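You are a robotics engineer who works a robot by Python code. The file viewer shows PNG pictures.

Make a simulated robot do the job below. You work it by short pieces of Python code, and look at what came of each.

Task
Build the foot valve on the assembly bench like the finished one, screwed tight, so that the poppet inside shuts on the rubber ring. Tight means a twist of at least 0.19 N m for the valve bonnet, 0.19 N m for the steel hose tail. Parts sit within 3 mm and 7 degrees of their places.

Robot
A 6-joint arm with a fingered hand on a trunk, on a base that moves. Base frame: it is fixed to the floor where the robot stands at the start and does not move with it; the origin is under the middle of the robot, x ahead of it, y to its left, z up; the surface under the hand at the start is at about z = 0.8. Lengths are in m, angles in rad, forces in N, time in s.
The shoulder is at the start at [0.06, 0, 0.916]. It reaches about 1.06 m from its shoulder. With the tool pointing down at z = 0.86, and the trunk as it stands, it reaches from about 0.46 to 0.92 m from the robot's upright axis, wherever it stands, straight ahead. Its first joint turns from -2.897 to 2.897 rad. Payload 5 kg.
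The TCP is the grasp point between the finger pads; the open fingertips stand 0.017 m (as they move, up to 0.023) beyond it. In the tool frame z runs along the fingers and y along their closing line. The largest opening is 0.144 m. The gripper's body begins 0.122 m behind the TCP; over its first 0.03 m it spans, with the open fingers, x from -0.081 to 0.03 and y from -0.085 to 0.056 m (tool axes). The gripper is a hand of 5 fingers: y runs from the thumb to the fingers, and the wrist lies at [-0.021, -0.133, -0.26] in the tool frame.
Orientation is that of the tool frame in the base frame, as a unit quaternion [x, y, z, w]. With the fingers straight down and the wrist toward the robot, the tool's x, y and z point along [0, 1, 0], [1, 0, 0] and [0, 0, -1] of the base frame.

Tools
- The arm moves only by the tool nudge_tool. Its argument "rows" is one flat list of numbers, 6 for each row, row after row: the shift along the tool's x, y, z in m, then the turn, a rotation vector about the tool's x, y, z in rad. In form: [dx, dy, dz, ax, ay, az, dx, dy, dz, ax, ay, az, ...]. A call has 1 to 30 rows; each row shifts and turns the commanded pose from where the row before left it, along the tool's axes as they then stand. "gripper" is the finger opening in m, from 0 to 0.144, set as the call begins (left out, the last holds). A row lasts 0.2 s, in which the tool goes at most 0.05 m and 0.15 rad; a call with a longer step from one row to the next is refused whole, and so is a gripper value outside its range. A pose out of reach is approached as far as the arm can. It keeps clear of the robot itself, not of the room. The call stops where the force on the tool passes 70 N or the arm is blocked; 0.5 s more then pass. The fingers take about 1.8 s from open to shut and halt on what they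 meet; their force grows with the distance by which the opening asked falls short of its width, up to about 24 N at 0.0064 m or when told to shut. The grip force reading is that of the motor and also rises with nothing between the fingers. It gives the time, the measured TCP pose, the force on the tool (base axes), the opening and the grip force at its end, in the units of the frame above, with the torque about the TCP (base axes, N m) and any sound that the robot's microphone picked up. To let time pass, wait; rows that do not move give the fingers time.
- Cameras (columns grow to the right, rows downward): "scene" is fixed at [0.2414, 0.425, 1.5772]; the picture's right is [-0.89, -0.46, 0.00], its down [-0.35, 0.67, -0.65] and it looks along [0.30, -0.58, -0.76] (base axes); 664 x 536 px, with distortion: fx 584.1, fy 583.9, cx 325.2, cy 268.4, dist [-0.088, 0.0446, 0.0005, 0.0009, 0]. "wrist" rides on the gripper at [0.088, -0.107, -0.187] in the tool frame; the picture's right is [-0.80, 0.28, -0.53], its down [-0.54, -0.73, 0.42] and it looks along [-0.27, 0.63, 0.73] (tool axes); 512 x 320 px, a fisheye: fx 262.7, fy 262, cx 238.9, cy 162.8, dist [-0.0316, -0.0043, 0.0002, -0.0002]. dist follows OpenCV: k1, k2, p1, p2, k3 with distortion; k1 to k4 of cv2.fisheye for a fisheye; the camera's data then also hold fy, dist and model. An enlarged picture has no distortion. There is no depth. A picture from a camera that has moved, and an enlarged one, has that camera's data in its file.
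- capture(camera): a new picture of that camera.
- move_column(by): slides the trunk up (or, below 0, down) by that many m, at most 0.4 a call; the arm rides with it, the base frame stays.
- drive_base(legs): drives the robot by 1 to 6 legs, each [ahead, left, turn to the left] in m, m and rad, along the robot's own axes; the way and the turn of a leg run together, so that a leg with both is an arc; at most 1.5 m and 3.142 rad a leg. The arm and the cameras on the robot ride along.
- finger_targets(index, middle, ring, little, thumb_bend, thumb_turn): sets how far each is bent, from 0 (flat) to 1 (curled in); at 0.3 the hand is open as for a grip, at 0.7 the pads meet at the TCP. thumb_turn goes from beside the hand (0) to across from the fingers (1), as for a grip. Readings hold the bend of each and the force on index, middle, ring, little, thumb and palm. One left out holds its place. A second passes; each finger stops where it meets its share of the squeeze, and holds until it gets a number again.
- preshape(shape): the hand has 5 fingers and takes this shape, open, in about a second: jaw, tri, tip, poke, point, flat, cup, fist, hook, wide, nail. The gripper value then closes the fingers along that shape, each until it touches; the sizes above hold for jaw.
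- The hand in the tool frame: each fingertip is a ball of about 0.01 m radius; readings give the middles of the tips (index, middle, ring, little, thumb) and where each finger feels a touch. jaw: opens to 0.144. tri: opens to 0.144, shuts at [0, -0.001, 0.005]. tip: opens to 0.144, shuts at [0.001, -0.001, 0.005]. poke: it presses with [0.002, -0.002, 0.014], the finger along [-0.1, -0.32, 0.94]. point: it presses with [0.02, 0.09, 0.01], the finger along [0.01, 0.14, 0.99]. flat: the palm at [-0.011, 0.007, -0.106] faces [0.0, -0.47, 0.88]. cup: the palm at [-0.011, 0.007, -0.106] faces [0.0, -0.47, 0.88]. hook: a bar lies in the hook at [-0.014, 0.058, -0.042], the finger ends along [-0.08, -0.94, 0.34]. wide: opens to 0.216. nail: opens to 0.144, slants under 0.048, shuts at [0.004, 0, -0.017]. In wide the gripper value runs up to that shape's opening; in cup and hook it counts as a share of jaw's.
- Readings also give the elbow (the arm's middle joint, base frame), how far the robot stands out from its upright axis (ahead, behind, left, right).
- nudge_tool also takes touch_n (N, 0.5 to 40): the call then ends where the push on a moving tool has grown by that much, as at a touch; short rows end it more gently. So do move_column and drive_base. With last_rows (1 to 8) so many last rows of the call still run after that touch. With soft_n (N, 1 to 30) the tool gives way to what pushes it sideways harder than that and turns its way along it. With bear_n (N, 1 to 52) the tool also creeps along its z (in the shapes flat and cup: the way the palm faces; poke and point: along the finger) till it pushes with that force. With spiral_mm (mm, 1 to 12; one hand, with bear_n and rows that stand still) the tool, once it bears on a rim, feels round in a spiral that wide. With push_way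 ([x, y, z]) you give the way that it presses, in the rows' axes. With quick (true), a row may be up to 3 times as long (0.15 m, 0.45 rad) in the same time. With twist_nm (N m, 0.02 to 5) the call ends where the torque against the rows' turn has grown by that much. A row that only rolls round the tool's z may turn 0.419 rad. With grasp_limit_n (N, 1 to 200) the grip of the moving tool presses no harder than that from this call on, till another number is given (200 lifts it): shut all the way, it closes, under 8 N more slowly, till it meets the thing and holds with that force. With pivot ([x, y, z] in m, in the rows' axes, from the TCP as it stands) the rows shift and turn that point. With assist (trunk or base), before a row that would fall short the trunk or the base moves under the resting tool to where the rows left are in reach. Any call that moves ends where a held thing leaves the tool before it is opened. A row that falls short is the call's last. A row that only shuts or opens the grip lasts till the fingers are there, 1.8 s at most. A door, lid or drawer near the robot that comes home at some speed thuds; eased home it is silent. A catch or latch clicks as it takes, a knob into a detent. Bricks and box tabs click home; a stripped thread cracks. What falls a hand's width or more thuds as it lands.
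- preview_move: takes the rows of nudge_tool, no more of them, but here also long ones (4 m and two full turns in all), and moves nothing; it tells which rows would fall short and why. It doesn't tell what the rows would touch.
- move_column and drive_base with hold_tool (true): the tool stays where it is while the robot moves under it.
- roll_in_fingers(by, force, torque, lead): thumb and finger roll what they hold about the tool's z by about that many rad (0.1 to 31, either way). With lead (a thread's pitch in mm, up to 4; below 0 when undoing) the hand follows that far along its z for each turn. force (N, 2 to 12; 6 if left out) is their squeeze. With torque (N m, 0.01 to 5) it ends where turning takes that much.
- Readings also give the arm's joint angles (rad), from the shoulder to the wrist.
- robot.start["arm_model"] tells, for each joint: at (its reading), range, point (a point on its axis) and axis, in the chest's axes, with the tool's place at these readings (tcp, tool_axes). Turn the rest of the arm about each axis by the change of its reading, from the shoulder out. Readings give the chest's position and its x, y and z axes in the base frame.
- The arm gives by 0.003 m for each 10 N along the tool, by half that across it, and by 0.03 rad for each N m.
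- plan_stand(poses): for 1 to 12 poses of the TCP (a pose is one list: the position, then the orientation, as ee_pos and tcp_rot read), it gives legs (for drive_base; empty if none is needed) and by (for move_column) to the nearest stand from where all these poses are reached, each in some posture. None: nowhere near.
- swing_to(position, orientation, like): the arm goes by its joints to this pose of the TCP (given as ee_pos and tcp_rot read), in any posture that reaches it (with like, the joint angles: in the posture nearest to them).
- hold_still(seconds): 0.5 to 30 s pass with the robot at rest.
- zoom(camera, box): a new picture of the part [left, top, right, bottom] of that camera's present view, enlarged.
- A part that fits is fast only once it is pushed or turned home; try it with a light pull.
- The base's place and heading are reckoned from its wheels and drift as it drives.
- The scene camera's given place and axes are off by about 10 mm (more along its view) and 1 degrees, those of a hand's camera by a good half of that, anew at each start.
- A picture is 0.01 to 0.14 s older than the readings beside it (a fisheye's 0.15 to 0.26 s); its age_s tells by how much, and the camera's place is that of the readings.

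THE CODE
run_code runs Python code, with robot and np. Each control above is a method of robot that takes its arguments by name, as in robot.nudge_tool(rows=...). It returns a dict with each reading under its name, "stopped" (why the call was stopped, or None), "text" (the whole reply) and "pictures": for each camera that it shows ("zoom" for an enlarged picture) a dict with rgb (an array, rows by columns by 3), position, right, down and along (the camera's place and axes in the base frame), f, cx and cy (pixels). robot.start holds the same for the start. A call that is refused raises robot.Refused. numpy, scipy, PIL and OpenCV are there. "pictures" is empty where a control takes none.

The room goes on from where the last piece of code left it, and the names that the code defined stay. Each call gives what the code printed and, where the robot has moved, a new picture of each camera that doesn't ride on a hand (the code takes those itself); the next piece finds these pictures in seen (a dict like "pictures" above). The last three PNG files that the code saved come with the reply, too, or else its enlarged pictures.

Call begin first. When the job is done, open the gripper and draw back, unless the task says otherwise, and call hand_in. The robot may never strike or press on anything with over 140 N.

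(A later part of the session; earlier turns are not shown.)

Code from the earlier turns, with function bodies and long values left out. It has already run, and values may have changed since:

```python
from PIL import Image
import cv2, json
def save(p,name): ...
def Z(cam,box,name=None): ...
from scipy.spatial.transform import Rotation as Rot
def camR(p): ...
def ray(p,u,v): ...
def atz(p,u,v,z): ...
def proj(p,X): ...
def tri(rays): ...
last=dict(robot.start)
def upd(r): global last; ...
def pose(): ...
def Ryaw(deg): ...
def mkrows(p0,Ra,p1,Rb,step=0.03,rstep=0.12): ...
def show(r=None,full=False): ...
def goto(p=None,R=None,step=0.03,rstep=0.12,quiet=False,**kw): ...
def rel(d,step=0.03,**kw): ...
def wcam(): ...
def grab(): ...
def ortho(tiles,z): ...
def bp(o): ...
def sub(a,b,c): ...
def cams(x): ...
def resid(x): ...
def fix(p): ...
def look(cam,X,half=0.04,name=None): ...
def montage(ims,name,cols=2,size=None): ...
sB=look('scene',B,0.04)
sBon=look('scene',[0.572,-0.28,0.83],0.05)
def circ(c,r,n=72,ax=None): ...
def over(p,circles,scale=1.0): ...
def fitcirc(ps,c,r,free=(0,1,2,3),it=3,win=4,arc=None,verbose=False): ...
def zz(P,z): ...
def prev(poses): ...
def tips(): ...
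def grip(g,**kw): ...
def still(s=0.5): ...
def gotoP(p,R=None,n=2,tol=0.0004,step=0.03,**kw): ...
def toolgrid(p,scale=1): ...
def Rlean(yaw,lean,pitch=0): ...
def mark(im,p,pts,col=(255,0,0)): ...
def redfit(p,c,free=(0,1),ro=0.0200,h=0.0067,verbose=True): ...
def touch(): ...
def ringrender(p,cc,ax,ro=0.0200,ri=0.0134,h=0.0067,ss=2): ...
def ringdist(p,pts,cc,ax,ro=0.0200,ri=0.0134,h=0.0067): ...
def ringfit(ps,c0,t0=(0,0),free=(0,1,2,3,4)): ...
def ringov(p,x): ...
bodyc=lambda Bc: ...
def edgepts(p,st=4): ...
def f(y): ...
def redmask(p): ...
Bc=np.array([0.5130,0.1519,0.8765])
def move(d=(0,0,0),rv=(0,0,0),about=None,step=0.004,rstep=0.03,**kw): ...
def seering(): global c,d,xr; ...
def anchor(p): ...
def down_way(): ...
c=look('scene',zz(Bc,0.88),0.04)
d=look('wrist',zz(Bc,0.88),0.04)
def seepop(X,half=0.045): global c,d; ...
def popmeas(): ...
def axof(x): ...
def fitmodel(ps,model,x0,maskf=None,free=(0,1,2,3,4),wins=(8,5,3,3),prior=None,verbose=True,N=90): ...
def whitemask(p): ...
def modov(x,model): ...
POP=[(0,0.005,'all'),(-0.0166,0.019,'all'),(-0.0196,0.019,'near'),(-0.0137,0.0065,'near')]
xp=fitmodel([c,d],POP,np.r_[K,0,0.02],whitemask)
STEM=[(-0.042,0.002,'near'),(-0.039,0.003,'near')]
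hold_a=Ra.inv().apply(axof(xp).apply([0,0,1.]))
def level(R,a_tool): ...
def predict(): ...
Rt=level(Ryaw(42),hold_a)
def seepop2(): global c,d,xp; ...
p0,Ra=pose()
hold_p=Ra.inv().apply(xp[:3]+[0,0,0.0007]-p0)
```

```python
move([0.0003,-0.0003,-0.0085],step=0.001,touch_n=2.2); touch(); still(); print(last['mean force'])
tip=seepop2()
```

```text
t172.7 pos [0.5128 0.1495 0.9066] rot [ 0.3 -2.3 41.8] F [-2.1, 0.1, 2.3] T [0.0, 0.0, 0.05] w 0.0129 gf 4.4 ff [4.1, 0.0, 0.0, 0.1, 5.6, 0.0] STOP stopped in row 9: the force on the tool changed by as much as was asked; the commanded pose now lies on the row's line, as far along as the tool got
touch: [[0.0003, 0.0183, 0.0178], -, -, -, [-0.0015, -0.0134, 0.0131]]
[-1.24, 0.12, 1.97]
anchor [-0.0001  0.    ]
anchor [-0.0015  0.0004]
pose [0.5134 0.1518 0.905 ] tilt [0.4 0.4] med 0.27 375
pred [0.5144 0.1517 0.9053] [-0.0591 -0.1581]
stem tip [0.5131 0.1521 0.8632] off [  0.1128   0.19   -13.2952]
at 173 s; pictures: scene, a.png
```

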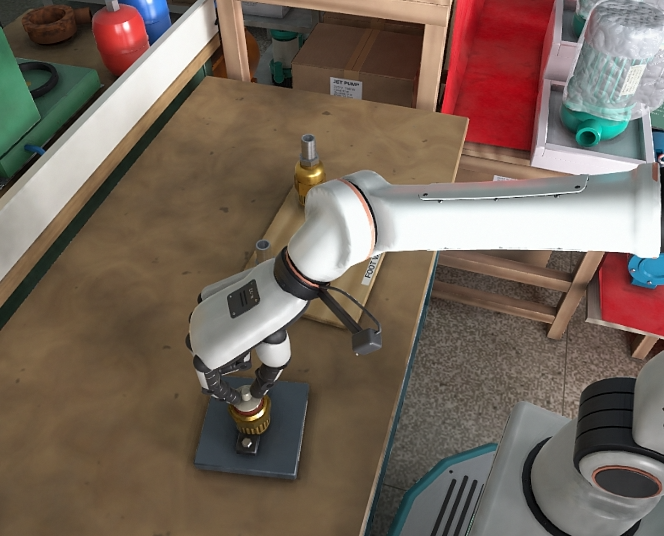

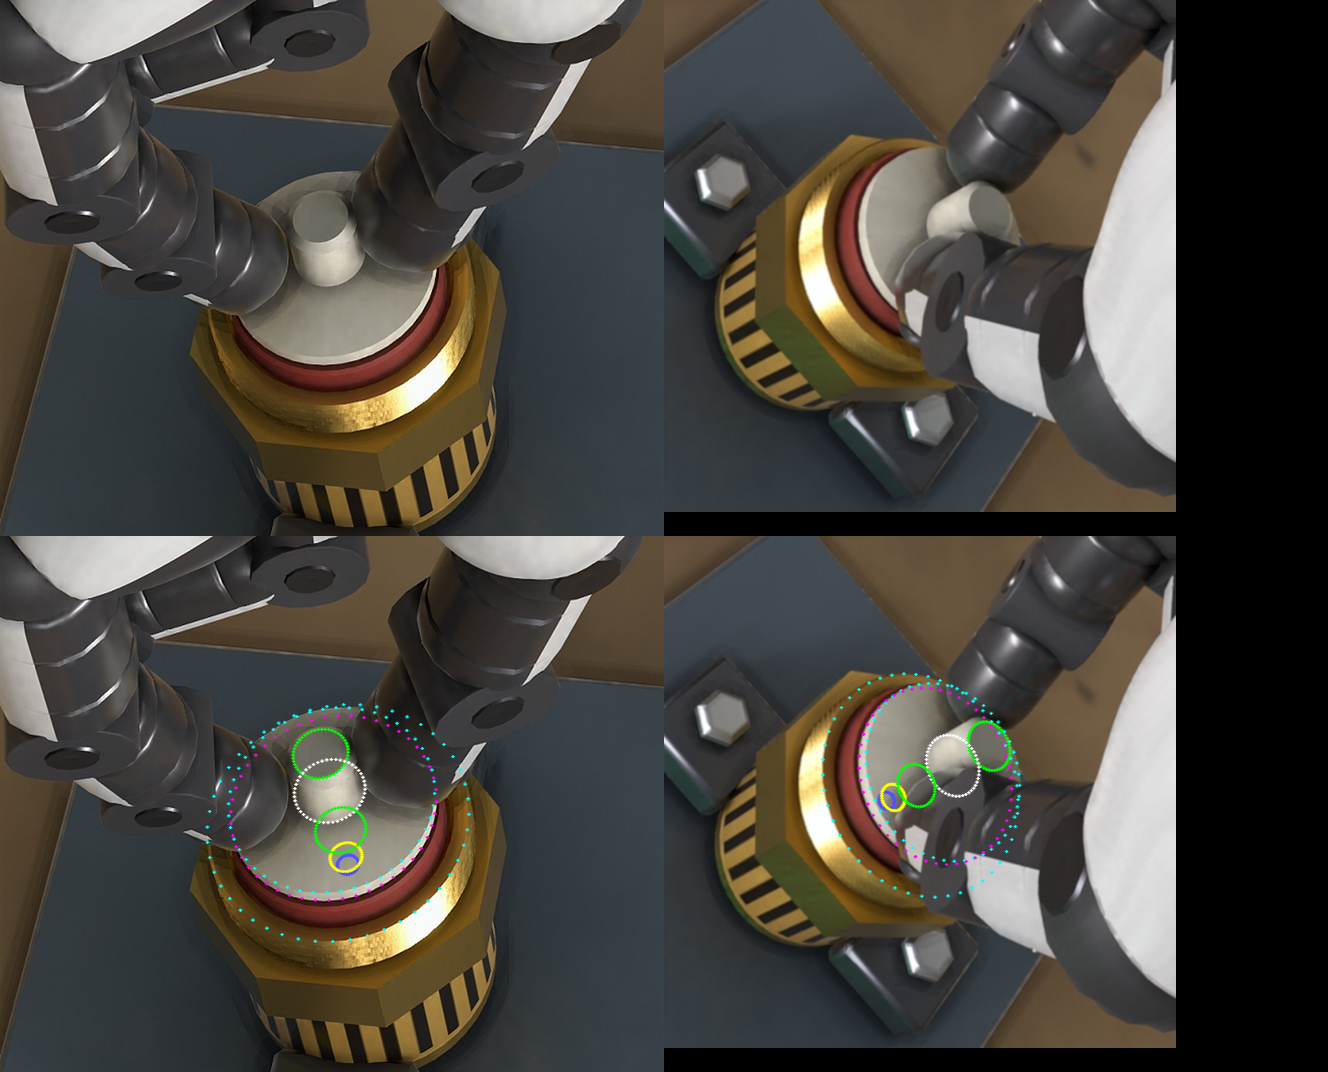

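```python
move([0,0,0.0005],step=0.001)
grip(0.032); show(); touch()
move([0,0,0.045],step=0.008); touch()
goto([0.525,0.135,0.955],Rlean(20,20)); still()
d=look('wrist',zz(Bc,0.885),0.04)
goto([0.53,0.05,0.98],Ryaw(20)); c=look('scene',zz(Bc,0.885),0.04)
xp=fitmodel([anchor(c),anchor(d)],POP,np.r_[zz(Bc,0.905),0,0],whitemask,wins=(8,5,3,3))
montage([c,d],'a.png')
```

```text
t173.6 pos [0.5129 0.1497 0.907 ] rot [ 0.3 -2.3 41.8] F [-1.2, -0.9, -0.7] T [-0.05, 0.0, 0.03] w 0.0128 gf 5.0 ff [3.9, 0.0, 0.1, 0.0, 5.7, 0.0]  
t174.7 pos [0.5132 0.15   0.907 ] rot [ 0.3 -2.3 41.8] F [-0.1, 0.1, -0.2] T [0.01, 0.01, 0.0] w 0.0352 gf 0.1 ff [0.0, 0.0, 0.0, 0.1, 0.0, 0.0]  
t176.3 pos [0.5125 0.1492 0.9523] rot [ 0.3 -2.5 41.8] F [-0.2, 0.3, -0.2] T [0.01, 0.02, 0.0] w 0.0352 gf 0.1 ff [0.0, 0.0, 0.0, 0.0, 0.0, 0.0]  
t177.6 pos [0.5256 0.1348 0.9551] rot [-19.7  -3.7  20.2] F [0.2, 0.2, 0.7] T [0.02, -0.03, 0.01] w 0.0352 gf 0.0 ff [0.1, 0.0, 0.1, 0.0, 0.0, 0.0]  
t179.2 pos [0.5306 0.0471 0.9802] rot [ 0.2 -0.2 20. ] F [0.6, -0.2, 0.6] T [0.0, 0.03, -0.01] w 0.0352 gf 0.1 ff [0.0, 0.0, 0.0, 0.1, 0.0, 0.0]  
anchor [-0. -0.]
anchor [-0.0007  0.0015]
pose [0.5133 0.1521 0.9047] tilt [-0.1 -0.2] med 0.27 493
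at 179 s; pictures: scene, a.png
```

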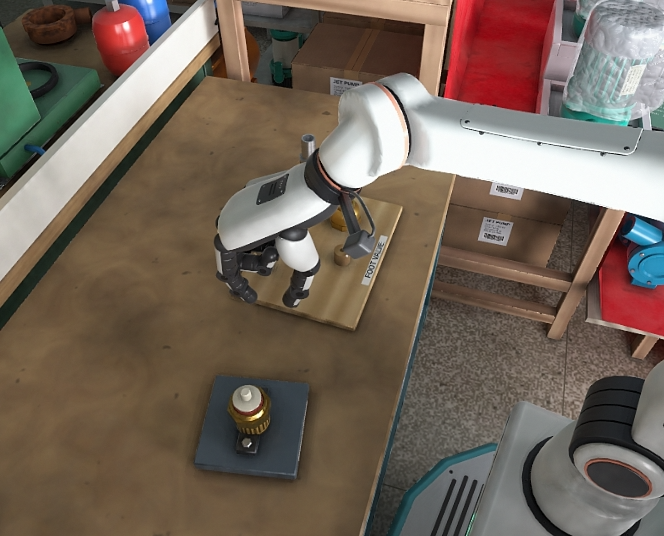

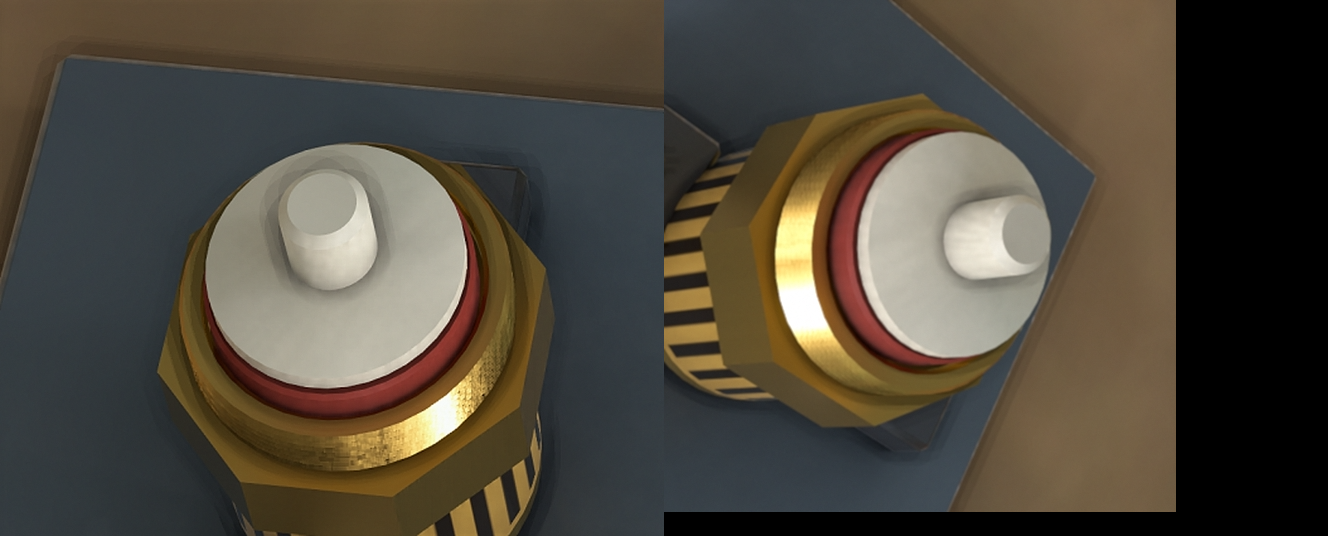

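```python
BN=np.array([0.5762,-0.2716,0.8578])
RN=Ryaw(-92)
print(prev([([0.56,-0.15,1.05],Ryaw(-30)),(zz(BN,1.05),RN),(zz(BN,0.835),RN),(zz(BN,1.0),RN),([0.55,-0.1,1.0],Ryaw(-30)),(zz(Bc,0.96),Ryaw(60)),(zz(Bc,0.89),Ryaw(60))]))
for yaw in (120,105,90,75,-45,-60,-75,-90):
    print(yaw,prev([(zz(Bc,0.95),Ryaw(20)),(zz(Bc,0.895),Ryaw(yaw))]).split('fingertips')[0][:150].strip())
BON=[(0,0.0175,'all'),(0,0.0147,'all')]
xb=fitmodel([sBon],BON[:1],np.r_[BN,0,0],free=(0,1),wins=(5,3,3))
def prof(x,pr): return [(x[:3]+axof(x).apply([0,0,dz]),r,axof(x)) for dz,r in pr]
im=over(sBon,prof(xb,[(0,0.0175),(0,0.0147),(-0.008,0.0175),(-0.021,0.0268),(-0.035,0.0268),(-0.035,0.029),(-0.0468,0.029)]),2)
Image.fromarray(im).save('a.png')
```

```text
every row is in reach
fingertips at the last pose, as now bent (base frame): [[0.525, 0.178, 0.883], [0.52, 0.145, 0.956], [0.537, 0.129, 0.968], [0.551, 0.119, 0.976], [0.498, 0.131, 0.885]]
120 every row is in reach
105 every row is in reach
90 every row is in reach
75 every row is in reach
-45 every row is in reach
-60 every row is in reach
-75 every row is in reach
-90 every row is in reach
pose [ 0.5766 -0.2715  0.8578] tilt [0. 0.] med 0.24 89
at 179 s; pictures: scene, a.png
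```

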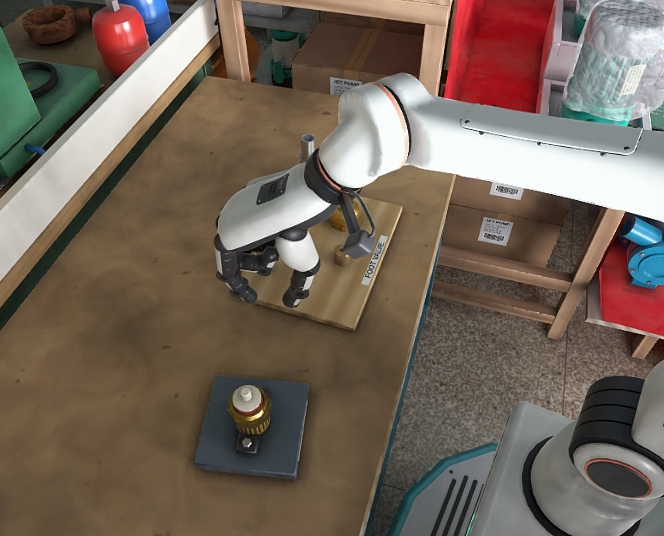

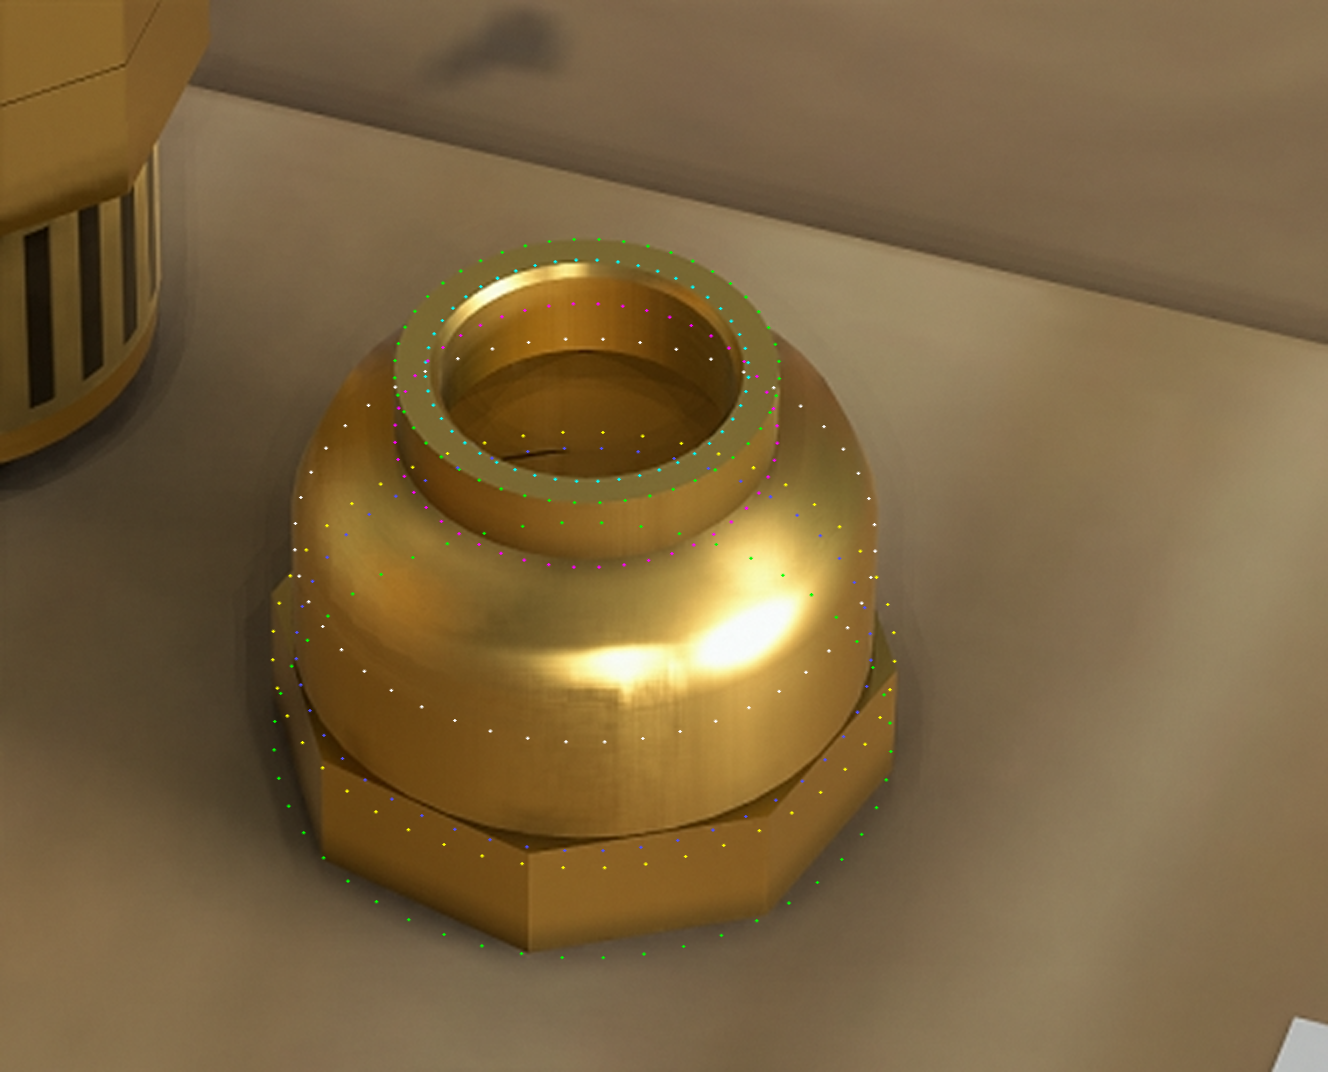

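```python
grip(0.074); print(last['grip_width'],last['fingertips'])
goto([0.54,-0.12,1.05],Ryaw(-40)); goto(zz(BN,1.04),RN)
goto(zz(BN,0.93),RN,step=0.015); 
goto(zz(BN,0.885),RN,step=0.01,touch_n=3); still()
c=look('scene',zz(BN,0.88),0.13); d=look('wrist',zz(BN,0.86),0.06)
k=fitcirc([d],BN,0.0175,free=(0,1),win=10,verbose=True); p0,Ra=pose(); print('in tool',Ra.inv().apply(k[:3]-p0))
montage([c,mark(over(d,[(k[:3],0.0175)]),d,tips())],'a.png')
```

```text
0.0712 [[-0.0004, 0.0474, 0.0048], [-0.0124, -0.0045, -0.0663], [-0.034, -0.0101, -0.0794], [-0.0526, -0.0128, -0.0874], [0.0001, -0.0474, 0.0043]]
t182.5 pos [ 0.5405 -0.1179  1.049 ] rot [  0.4   0.2 -40.2] F [0.5, 0.7, -0.5] T [0.02, -0.02, -0.01] w 0.0713 gf 0.1 ff [0.1, 0.0, 0.1, 0.0, 0.0, 0.0]  
t184.7 pos [ 0.5756 -0.2679  1.0424] rot [  0.   -0.4 -91.7] F [-0.6, -0.1, 0.2] T [-0.01, 0.05, -0.05] w 0.0713 gf 0.1 ff [0.0, 0.0, 0.0, 0.0, 0.1, 0.1]  
t186.7 pos [ 0.5758 -0.274   0.929 ] rot [ -0.3  -0.1 -92.2] F [0.4, -0.3, -0.7] T [0.03, -0.01, -0.02] w 0.0713 gf 0.1 ff [0.0, 0.1, 0.1, 0.1, 0.0, 0.1]  
t188.9 pos [ 0.575  -0.2715  0.8847] rot [ -0.3  -0.1 -92.2] F [-0.3, -0.8, -0.6] T [-0.04, -0.04, 0.01] w 0.0713 gf 0.0 ff [0.0, 0.0, 0.1, 0.1, 0.1, 0.1]  
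[ 0.578  -0.2707  0.8578  0.0175] med 1.7152196804966389
in tool [ 0.003  -0.0011  0.0269]
at 189 s; pictures: scene, a.png
```

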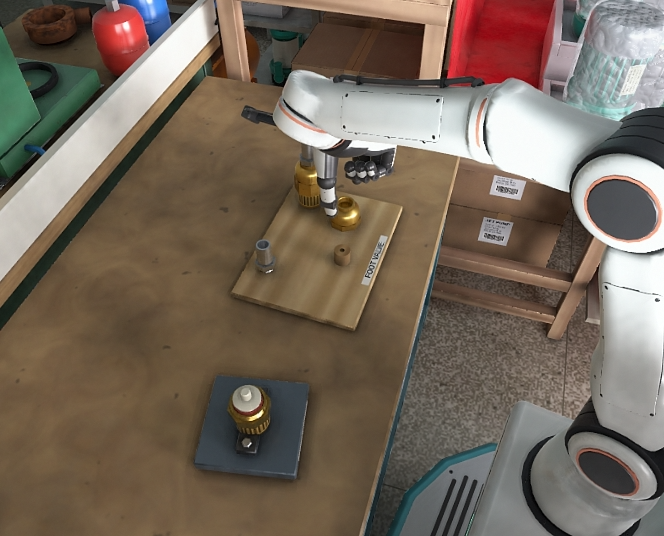

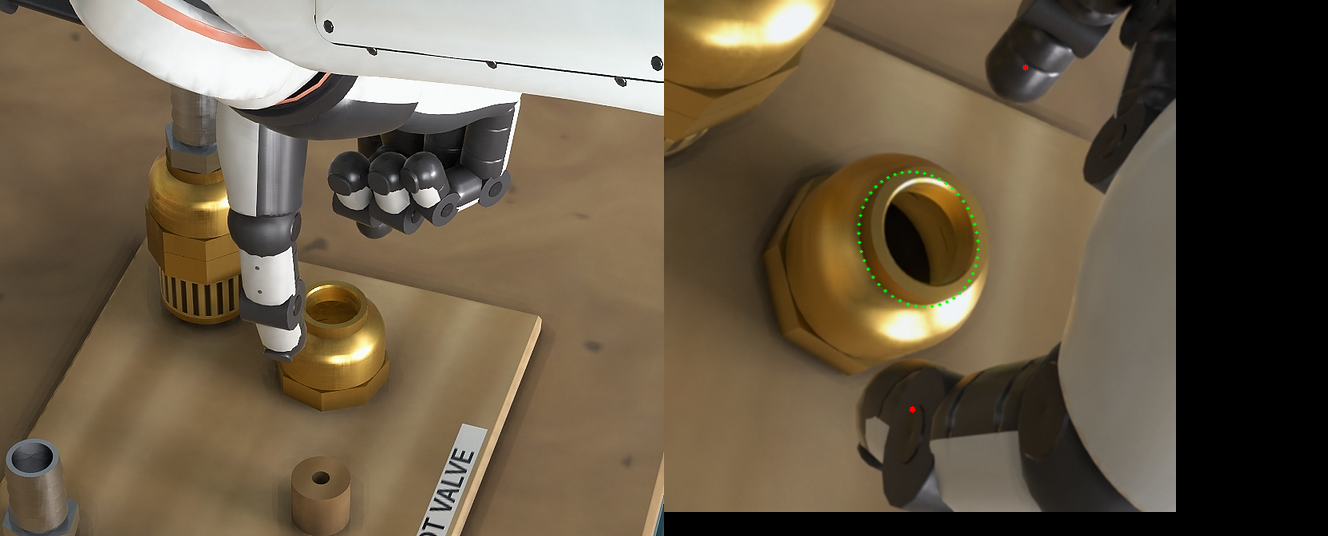

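```python
def coarse(p,model,x0,rng=0.005,st=0.0003):
    g=cv2.GaussianBlur(p['rgb'].astype(np.float32),(0,0),1.2)
    gxx=cv2.Sobel(g,cv2.CV_32F,1,0)/8; gyy=cv2.Sobel(g,cv2.CV_32F,0,1)/8
    x=np.array(x0,float); U=[];Nn=[]
    for dz,r,side in model:
        ax=axof(x); X=circ(x[:3]+ax.apply([0,0,dz]),r,72,ax); cc=X.mean(0); uv=proj(p,X); t=np.roll(uv,-1,0)-np.roll(uv,1,0); n=np.c_[t[:,1],-t[:,0]]; n/=np.linalg.norm(n,axis=1)[:,None]
        v=p['position']-cc; v[2]=0; fc=(X-cc)@v/np.linalg.norm(v)/r; vis={'all':fc>-2,'near':fc>0.1,'far':fc<-0.1}[side]
        U.append(X[vis]);Nn.append(n[vis])
    U=np.vstack(U);Nn=np.vstack(Nn); best=(-1,0,0)
    for dx in np.arange(-rng,rng+1e-6,st):
        for dy in np.arange(-rng,rng+1e-6,st):
            uv=proj(p,U+[dx,dy,0]); i=np.clip(np.round(uv[:,1]).astype(int),0,g.shape[0]-1); j=np.clip(np.round(uv[:,0]).astype(int),0,g.shape[1]-1)
            s=np.minimum(np.linalg.norm(gxx[i,j]*Nn[:,:1]+gyy[i,j]*Nn[:,1:],axis=1),8).sum()
            if s>best[0]: best=(s,dx,dy)
    x[0]+=best[1];x[1]+=best[2]; return x
BON=[(0,0.0175,'all'),(0,0.0144,'all')]
def bonxy(p,x0):
    x=coarse(p,BON,x0); return fitmodel([p],BON,x,free=(0,1),wins=(3,2))
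k=bonxy(d,np.r_[BN,0,0]); print('in tool',Ra.inv().apply(k[:3]-p0))
montage([mark(over(d,modov(k,BON)),d,tips())],'a.png',cols=1)
```

```text
pose [ 0.5756 -0.2737  0.8578] tilt [0. 0.] med 0.18 149
in tool [0.0007 0.002  0.0269]
at 189 s; pictures: a.png
```

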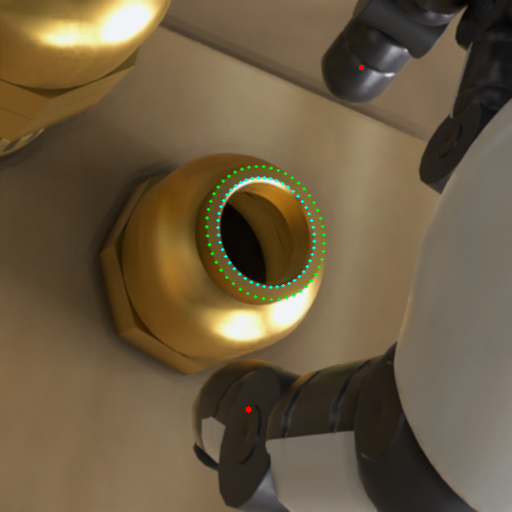

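```python
move([0.0003,0,0.8395-pose()[0][2]],step=0.005,touch_n=3); touch(); still()
c=look('scene',zz(BN,0.84),0.06); d=look('wrist',zz(BN,0.845),0.06)
p0,Ra=pose(); k=bonxy(d,np.r_[BN,0,0]); print('in tool',Ra.inv().apply(k[:3]-p0))
montage([c,mark(over(d,modov(k,BON)),d,tips())],'a.png')
```

```text
t191.9 pos [ 0.5775 -0.2715  0.8389] rot [ -0.3  -0.1 -92.2] F [-1.2, -0.1, 0.0] T [0.02, 0.03, -0.03] w 0.0713 gf 0.0 ff [0.1, 0.0, 0.1, 0.0, 0.0, 0.0]  
pose [ 0.5763 -0.2725  0.8578] tilt [0. 0.] med 0.22 157
in tool [-0.0011 -0.0002 -0.0186]
at 192 s; pictures: scene, a.png
```

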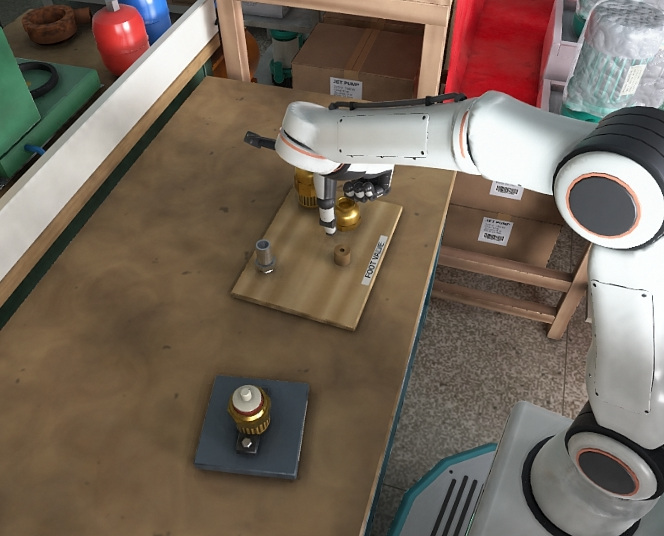

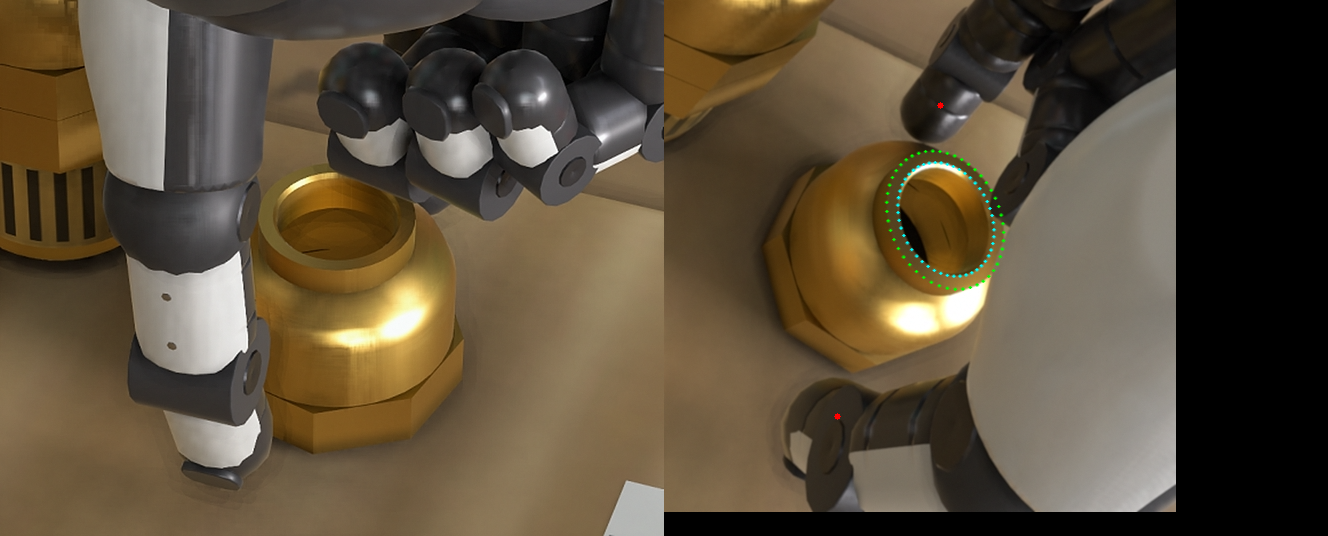

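```python
move([-0.0009,0,0],step=0.001)
grip(0.062); 
grip(0.0,grasp_limit_n=7); still(0.5); show(); touch()
grip(0.0,grasp_limit_n=12); still(0.7); show(); touch(); print(last['fingertips'])
move([0,0,0.02],step=0.004); touch(); still(1.5); show(); print(last['mean force'])
p0,Ra=pose()
c=look('scene',zz(BN,0.86),0.06); d=look('wrist',zz(BN,0.865),0.06)
montage([c,mark(d['rgb'],d,tips())],'a.png')
```

```text
t192.9 pos [ 0.5751 -0.2727  0.8398] rot [ -0.2  -0.2 -92.2] F [0.0, -0.7, -0.7] T [0.0, 0.01, -0.03] w 0.0713 gf 0.1 ff [0.0, 0.0, 0.1, 0.1, 0.1, 0.0]  
t196.3 pos [ 0.575  -0.2729  0.8396] rot [ -0.3  -0.1 -92.2] F [-0.5, -0.9, 0.0] T [-0.03, -0.03, 0.0] w 0.0507 gf 6.8 ff [6.1, 0.0, 0.0, 0.0, 5.3, 0.0]  
touch: [[0.0012, 0.0272, 0.0057], -, -, -, [-0.0005, -0.0269, 0.0036]]
t197.7 pos [ 0.5747 -0.2725  0.8395] rot [ -0.3  -0.1 -92.2] F [-0.1, 0.0, 0.5] T [0.03, 0.01, -0.02] w 0.0504 gf 11.9 ff [11.1, 0.0, 0.0, 0.0, 10.8, 0.0]  
touch: [[0.0008, 0.0282, 0.0057], -, -, -, [0.0002, -0.0266, 0.0044]]
[[-0.0001, 0.0345, 0.0056], [-0.012, -0.0025, -0.0838], [-0.0362, -0.0059, -0.0934], [-0.0516, -0.0072, -0.1005], [0.0001, -0.0344, 0.0036]]
t199.2 pos [ 0.5745 -0.2725  0.8588] rot [ -0.2  -0.2 -92.2] F [1.2, -0.2, -1.2] T [0.03, 0.0, 0.0] w 0.0503 gf 11.8 ff [10.9, 0.0, 0.0, 0.0, 10.8, 0.0]  
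touch: [[0.0014, 0.0283, 0.0057], -, -, -, [0.0003, -0.0272, 0.0044]]
t200.7 pos [ 0.5745 -0.2725  0.8584] rot [ -0.3  -0.1 -92.2] F [0.1, 0.7, -1.6] T [-0.02, 0.0, -0.02] w 0.0503 gf 12.2 ff [10.7, 0.1, 0.0, 0.0, 10.8, 0.0]  
[0.03, -0.04, -2.09]
at 201 s; pictures: scene, a.png
```

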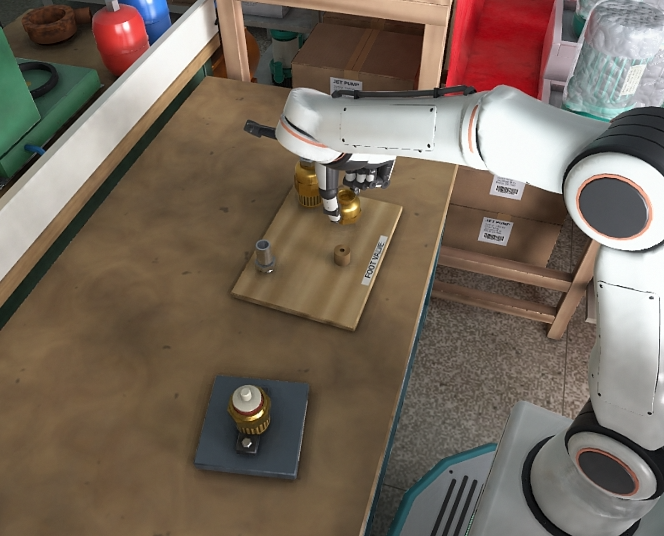

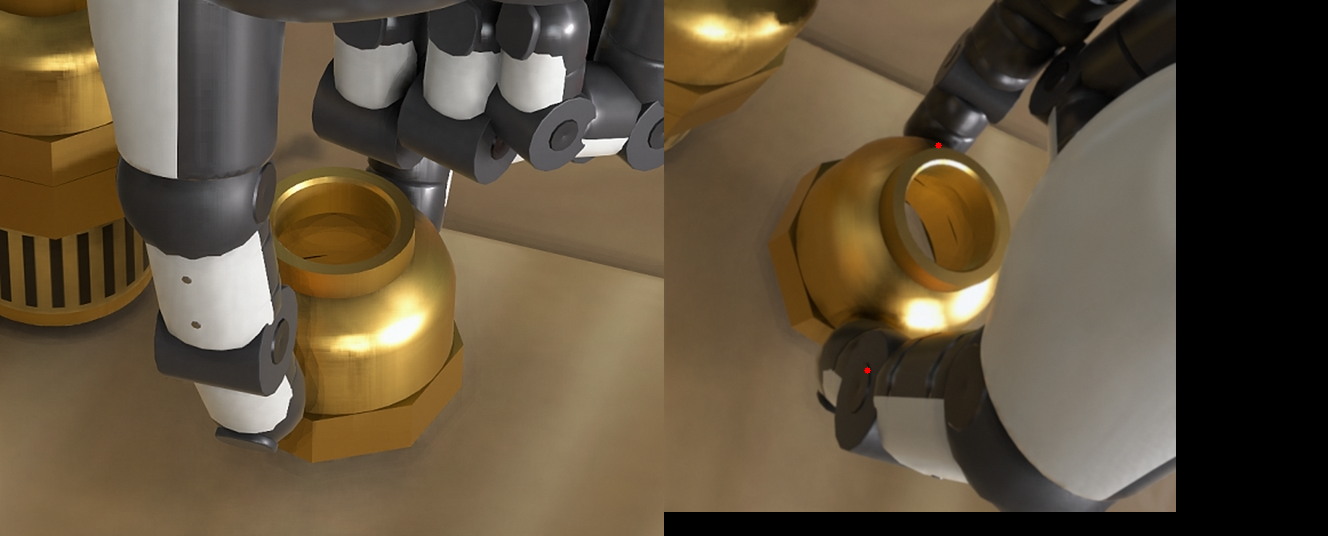

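```python
p0,Ra=pose()
goto(zz(p0,1.01),Ra,step=0.015); touch()
goto([0.54,-0.08,1.01],Ryaw(-20),step=0.02,rstep=0.08); touch()
goto(zz(Bc,0.97),Ryaw(50),step=0.02,rstep=0.08); touch()
move([0,0,0.945-pose()[0][2]],step=0.005); still()
p0,Ra=pose()
c=look('scene',zz(Bc,0.925),0.065); d=look('wrist',zz(Bc,0.925),0.07)
montage([c,d],'a.png')
```

```text
t203.3 pos [ 0.5736 -0.2717  1.0133] rot [ -0.3   0.3 -91.9] F [-0.1, 0.2, -1.3] T [0.01, 0.01, -0.01] w 0.05 gf 11.2 ff [10.9, 0.0, 0.0, 0.0, 10.8, 0.0]  
touch: [[-0.0003, 0.0283, 0.0059], -, -, -, [0.0007, -0.0273, 0.0048]]
t207.0 pos [ 0.5408 -0.0799  1.0114] rot [  0.   -0.2 -20. ] F [0.3, -0.7, -1.2] T [0.04, 0.02, 0.01] w 0.05 gf 11.6 ff [11.1, 0.0, 0.0, 0.1, 11.0, 0.0]  
touch: [[0.0002, 0.0288, 0.0061], -, -, -, [0.0003, -0.0275, 0.0038]]
t211.3 pos [0.5141 0.1509 0.9674] rot [ 0.  -0.2 49.9] F [-0.3, -0.1, -2.6] T [0.02, 0.0, 0.0] w 0.0499 gf 12.1 ff [11.5, 0.1, 0.1, 0.0, 11.4, 0.0]  
touch: [[0.0008, 0.0277, 0.0059], -, -, -, [-0.0018, -0.0273, 0.0036]]
t212.6 pos [0.5142 0.1503 0.9444] rot [ 0.   0.  49.9] F [0.2, -0.7, -2.5] T [0.0, 0.02, 0.01] w 0.0499 gf 12.1 ff [11.4, 0.0, 0.0, 0.0, 11.4, 0.0]
at 213 s; pictures: scene, a.png
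```

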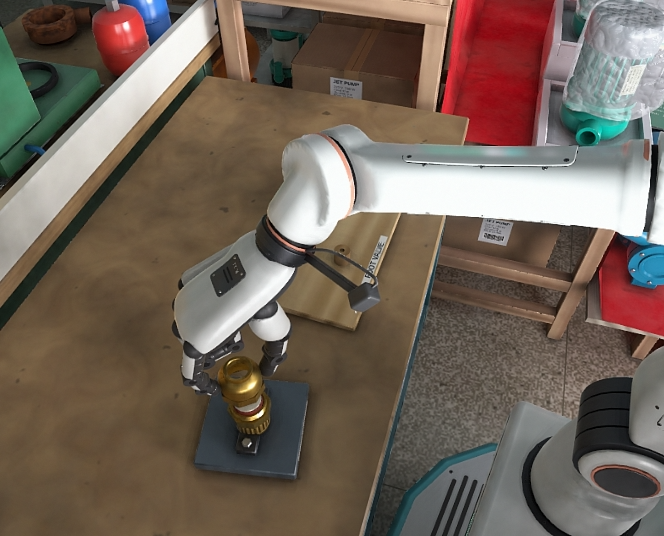

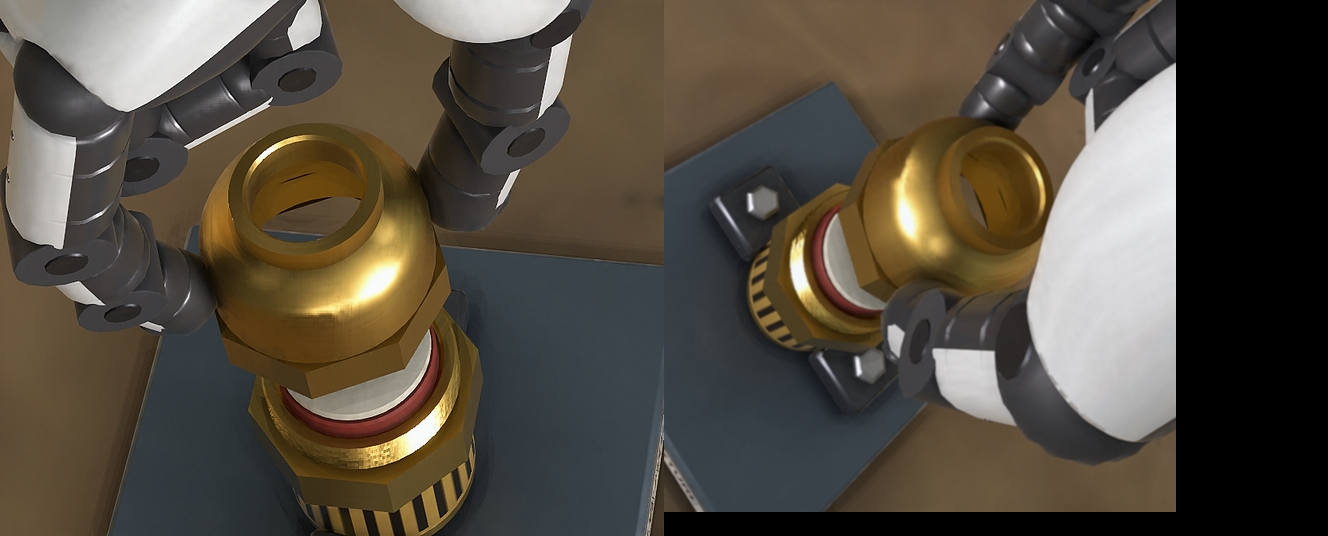

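```python
for dz,r_,side in [(-0.007,0.0175,'near'),(-0.0335,0.027,'near')]:
    y=fitmodel([sBon],[(0,r_,side)],np.r_[xb[:2],BN[2]+dz,0,0],free=(2,),wins=(3,3)); print(y[2]-BN[2])
BON2=BON+[(-0.0069,0.0175,'near'),(-0.0335,0.027,'near')]
c2,d2=anchor(c),anchor(d)
x0=np.r_[p0+[0,0,0.018],0,0]
kc=bonxy(c2,x0); kd=bonxy(d2,x0)
K,e=tri([ray(c2,*proj(c2,kc[:3])[0]),ray(d2,*proj(d2,kd[:3])[0])]); print(K,e)
xn=fitmodel([c2,d2],BON2,np.r_[K,0,0],wins=(5,4,3,2))
fitmodel([c2],BON2,xn,free=(0,1,3,4),wins=(4,3,2)); fitmodel([d2],BON2,xn,free=(0,1,3,4),wins=(4,3,2))
ims=[over(p,modov(xn,BON2+[(-0.0465,0.029,'')]),1.3) for p in (c2,d2)]
montage(ims,'a.png')
```

```text
pose [ 0.5766 -0.2715  0.8508] tilt [0. 0.] med 0.24 38
-0.007021610118338684
pose [ 0.5766 -0.2715  0.8249] tilt [0. 0.] med 0.25 40
-0.03294812497223454
anchor [-0.0001  0.0002]
anchor [-0.0003 -0.0014]
pose [0.5153 0.1534 0.9629] tilt [0. 0.] med 0.26 165
pose [0.5149 0.1521 0.9629] tilt [0. 0.] med 0.31 162
[0.5162 0.1525 0.961 ] [0.000112396939371555, 0.00011239693937156492]
pose [0.5161 0.1526 0.9611] tilt [ 0.  -0.1] med 0.42 457
pose [0.5161 0.1526 0.9611] tilt [-0.1 -0.1] med 0.26 245
pose [0.5163 0.1524 0.9611] tilt [0.6 0. ] med 0.28 215
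at 213 s; pictures: a.png
```

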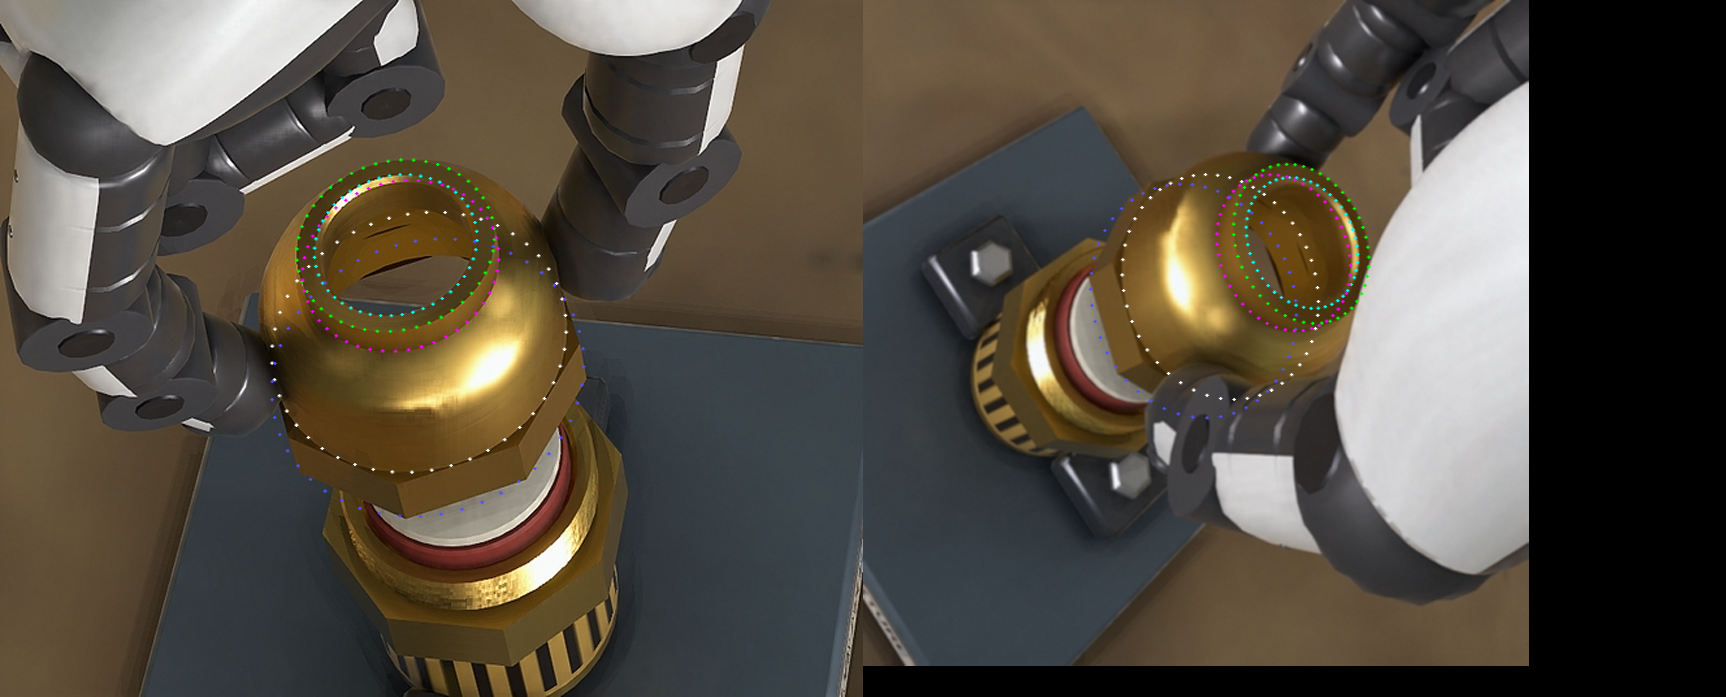

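```python
BON2=BON+[(-0.007,0.0175,'near'),(-0.033,0.027,'near')]
p0,Ra=pose(); hold_p=Ra.inv().apply(xn[:3]+[0,0,0.0005]-p0); hold_a=Ra.inv().apply([0,0,1.]); print(hold_p)
def anchor(p):
    M=[(0.8802-0.8765,0.0243,'near')]
    b=fitmodel([p],M,np.r_[Bc,0,0],free=(0,1),wins=(6,4,3),verbose=False); q=dict(p); q['position']=p['position']+np.r_[Bc[:2]-b[:2],0]; print('anchor',Bc[:2]-b[:2]); return q
def seebon(anch=True,x0=None):
    global c,d,xn,c2,d2
    x0=predict() if x0 is None else x0; X=zz(Bc,(x0[2]+0.865)/2)
    c=look('scene',X,0.055); d=look('wrist',X,0.055)
    c2,d2=c,(anchor(d) if anch else d)
    kc=bonxy(c2,x0); kd=bonxy(d2,x0)
    K,e=tri([ray(c2,*proj(c2,kc[:3])[0]),ray(d2,*proj(d2,kd[:3])[0])])
    xn=fitmodel([c2,d2],BON2,np.r_[K,x0[3:]],wins=(5,4,3,2)); print('pred',x0[:3])
    bot=xn[:3]+axof(xn).apply([0,0,-0.0465]); print('bottom',bot,'off',(bot-Bc)[:2]*1000)
    montage([c,d]+[over(p,modov(xn,BON2)+[(zz(Bc,0.8802),0.0243)]) for p in (c2,d2)],'a.png')
move([-0.0029,-0.0008,-0.008],step=0.003,touch_n=3)
move([0,0,-0.018],step=0.003,touch_n=3); still()
seebon()
# body octagon corners -> shoulder height
for uv in ((153,455),(307,468),(441,378),(69,341),(464,237)):
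    zs_=np.arange(0.86,0.88,0.0005); rr=[np.linalg.norm((atz(sB,*uv,z_)-Bc)[:2]) for z_ in zs_]; print(uv,[(round(z_,4),round(r_,4)) for z_,r_ in zip(zs_[12:30:4],rr[12:30:4])])
```

```text
[-0.0002  0.003  -0.0167]
t214.1 pos [0.5104 0.1496 0.9369] rot [ 0.  -0.2 49.9] F [0.3, 0.8, -2.1] T [0.03, -0.02, -0.01] w 0.0501 gf 12.2 ff [11.2, 0.1, 0.0, 0.1, 11.3, 0.0]  
t216.0 pos [0.5128 0.1495 0.9182] rot [ 0.1  0.1 49.9] F [1.4, 0.3, -0.9] T [-0.06, 0.03, 0.0] w 0.0501 gf 11.7 ff [11.3, 0.0, 0.0, 0.0, 11.2, 0.0]  
anchor [-0.0001 -0.0017]
pose [0.5123 0.1516 0.9354] tilt [ 0. -0.] med 0.33 152
pose [0.5126 0.1493 0.9354] tilt [ 0. -0.] med 0.24 158
pose [0.5132 0.1506 0.9332] tilt [0.3 0.3] med 0.35 348
pred [0.5133 0.1513 0.9354]
bottom [0.513  0.1509 0.8867] off [-0.0046 -0.998 ]
(153, 455) [(np.float64(0.866), np.float64(0.0287)), (np.float64(0.868), np.float64(0.0293)), (np.float64(0.87), np.float64(0.03)), (np.float64(0.872), np.float64(0.0307)), (np.float64(0.874), np.float64(0.0314))]
(307, 468) [(np.float64(0.866), np.float64(0.0279)), (np.float64(0.868), np.float64(0.0289)), (np.float64(0.87), np.float64(0.0299)), (np.float64(0.872), np.float64(0.0309)), (np.float64(0.874), np.float64(0.0319))]
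(441, 378) [(np.float64(0.866), np.float64(0.0292)), (np.float64(0.868), np.float64(0.0299)), (np.float64(0.87), np.float64(0.0306)), (np.float64(0.872), np.float64(0.0313)), (np.float64(0.874), np.float64(0.032))]
(69, 341) [(np.float64(0.866), np.float64(0.0296)), (np.float64(0.868), np.float64(0.0295)), (np.float64(0.87), np.float64(0.0294)), (np.float64(0.872), np.float64(0.0293)), (np.float64(0.874), np.float64(0.0293))]
(464, 237) [(np.float64(0.866), np.float64(0.0299)), (np.float64(0.868), np.float64(0.0298)), (np.float64(0.87), np.float64(0.0297)), (np.float64(0.872), np.float64(0.0297)), (np.float64(0.874), np.float64(0.0297))]
at 216 s; pictures: scene, a.png
```

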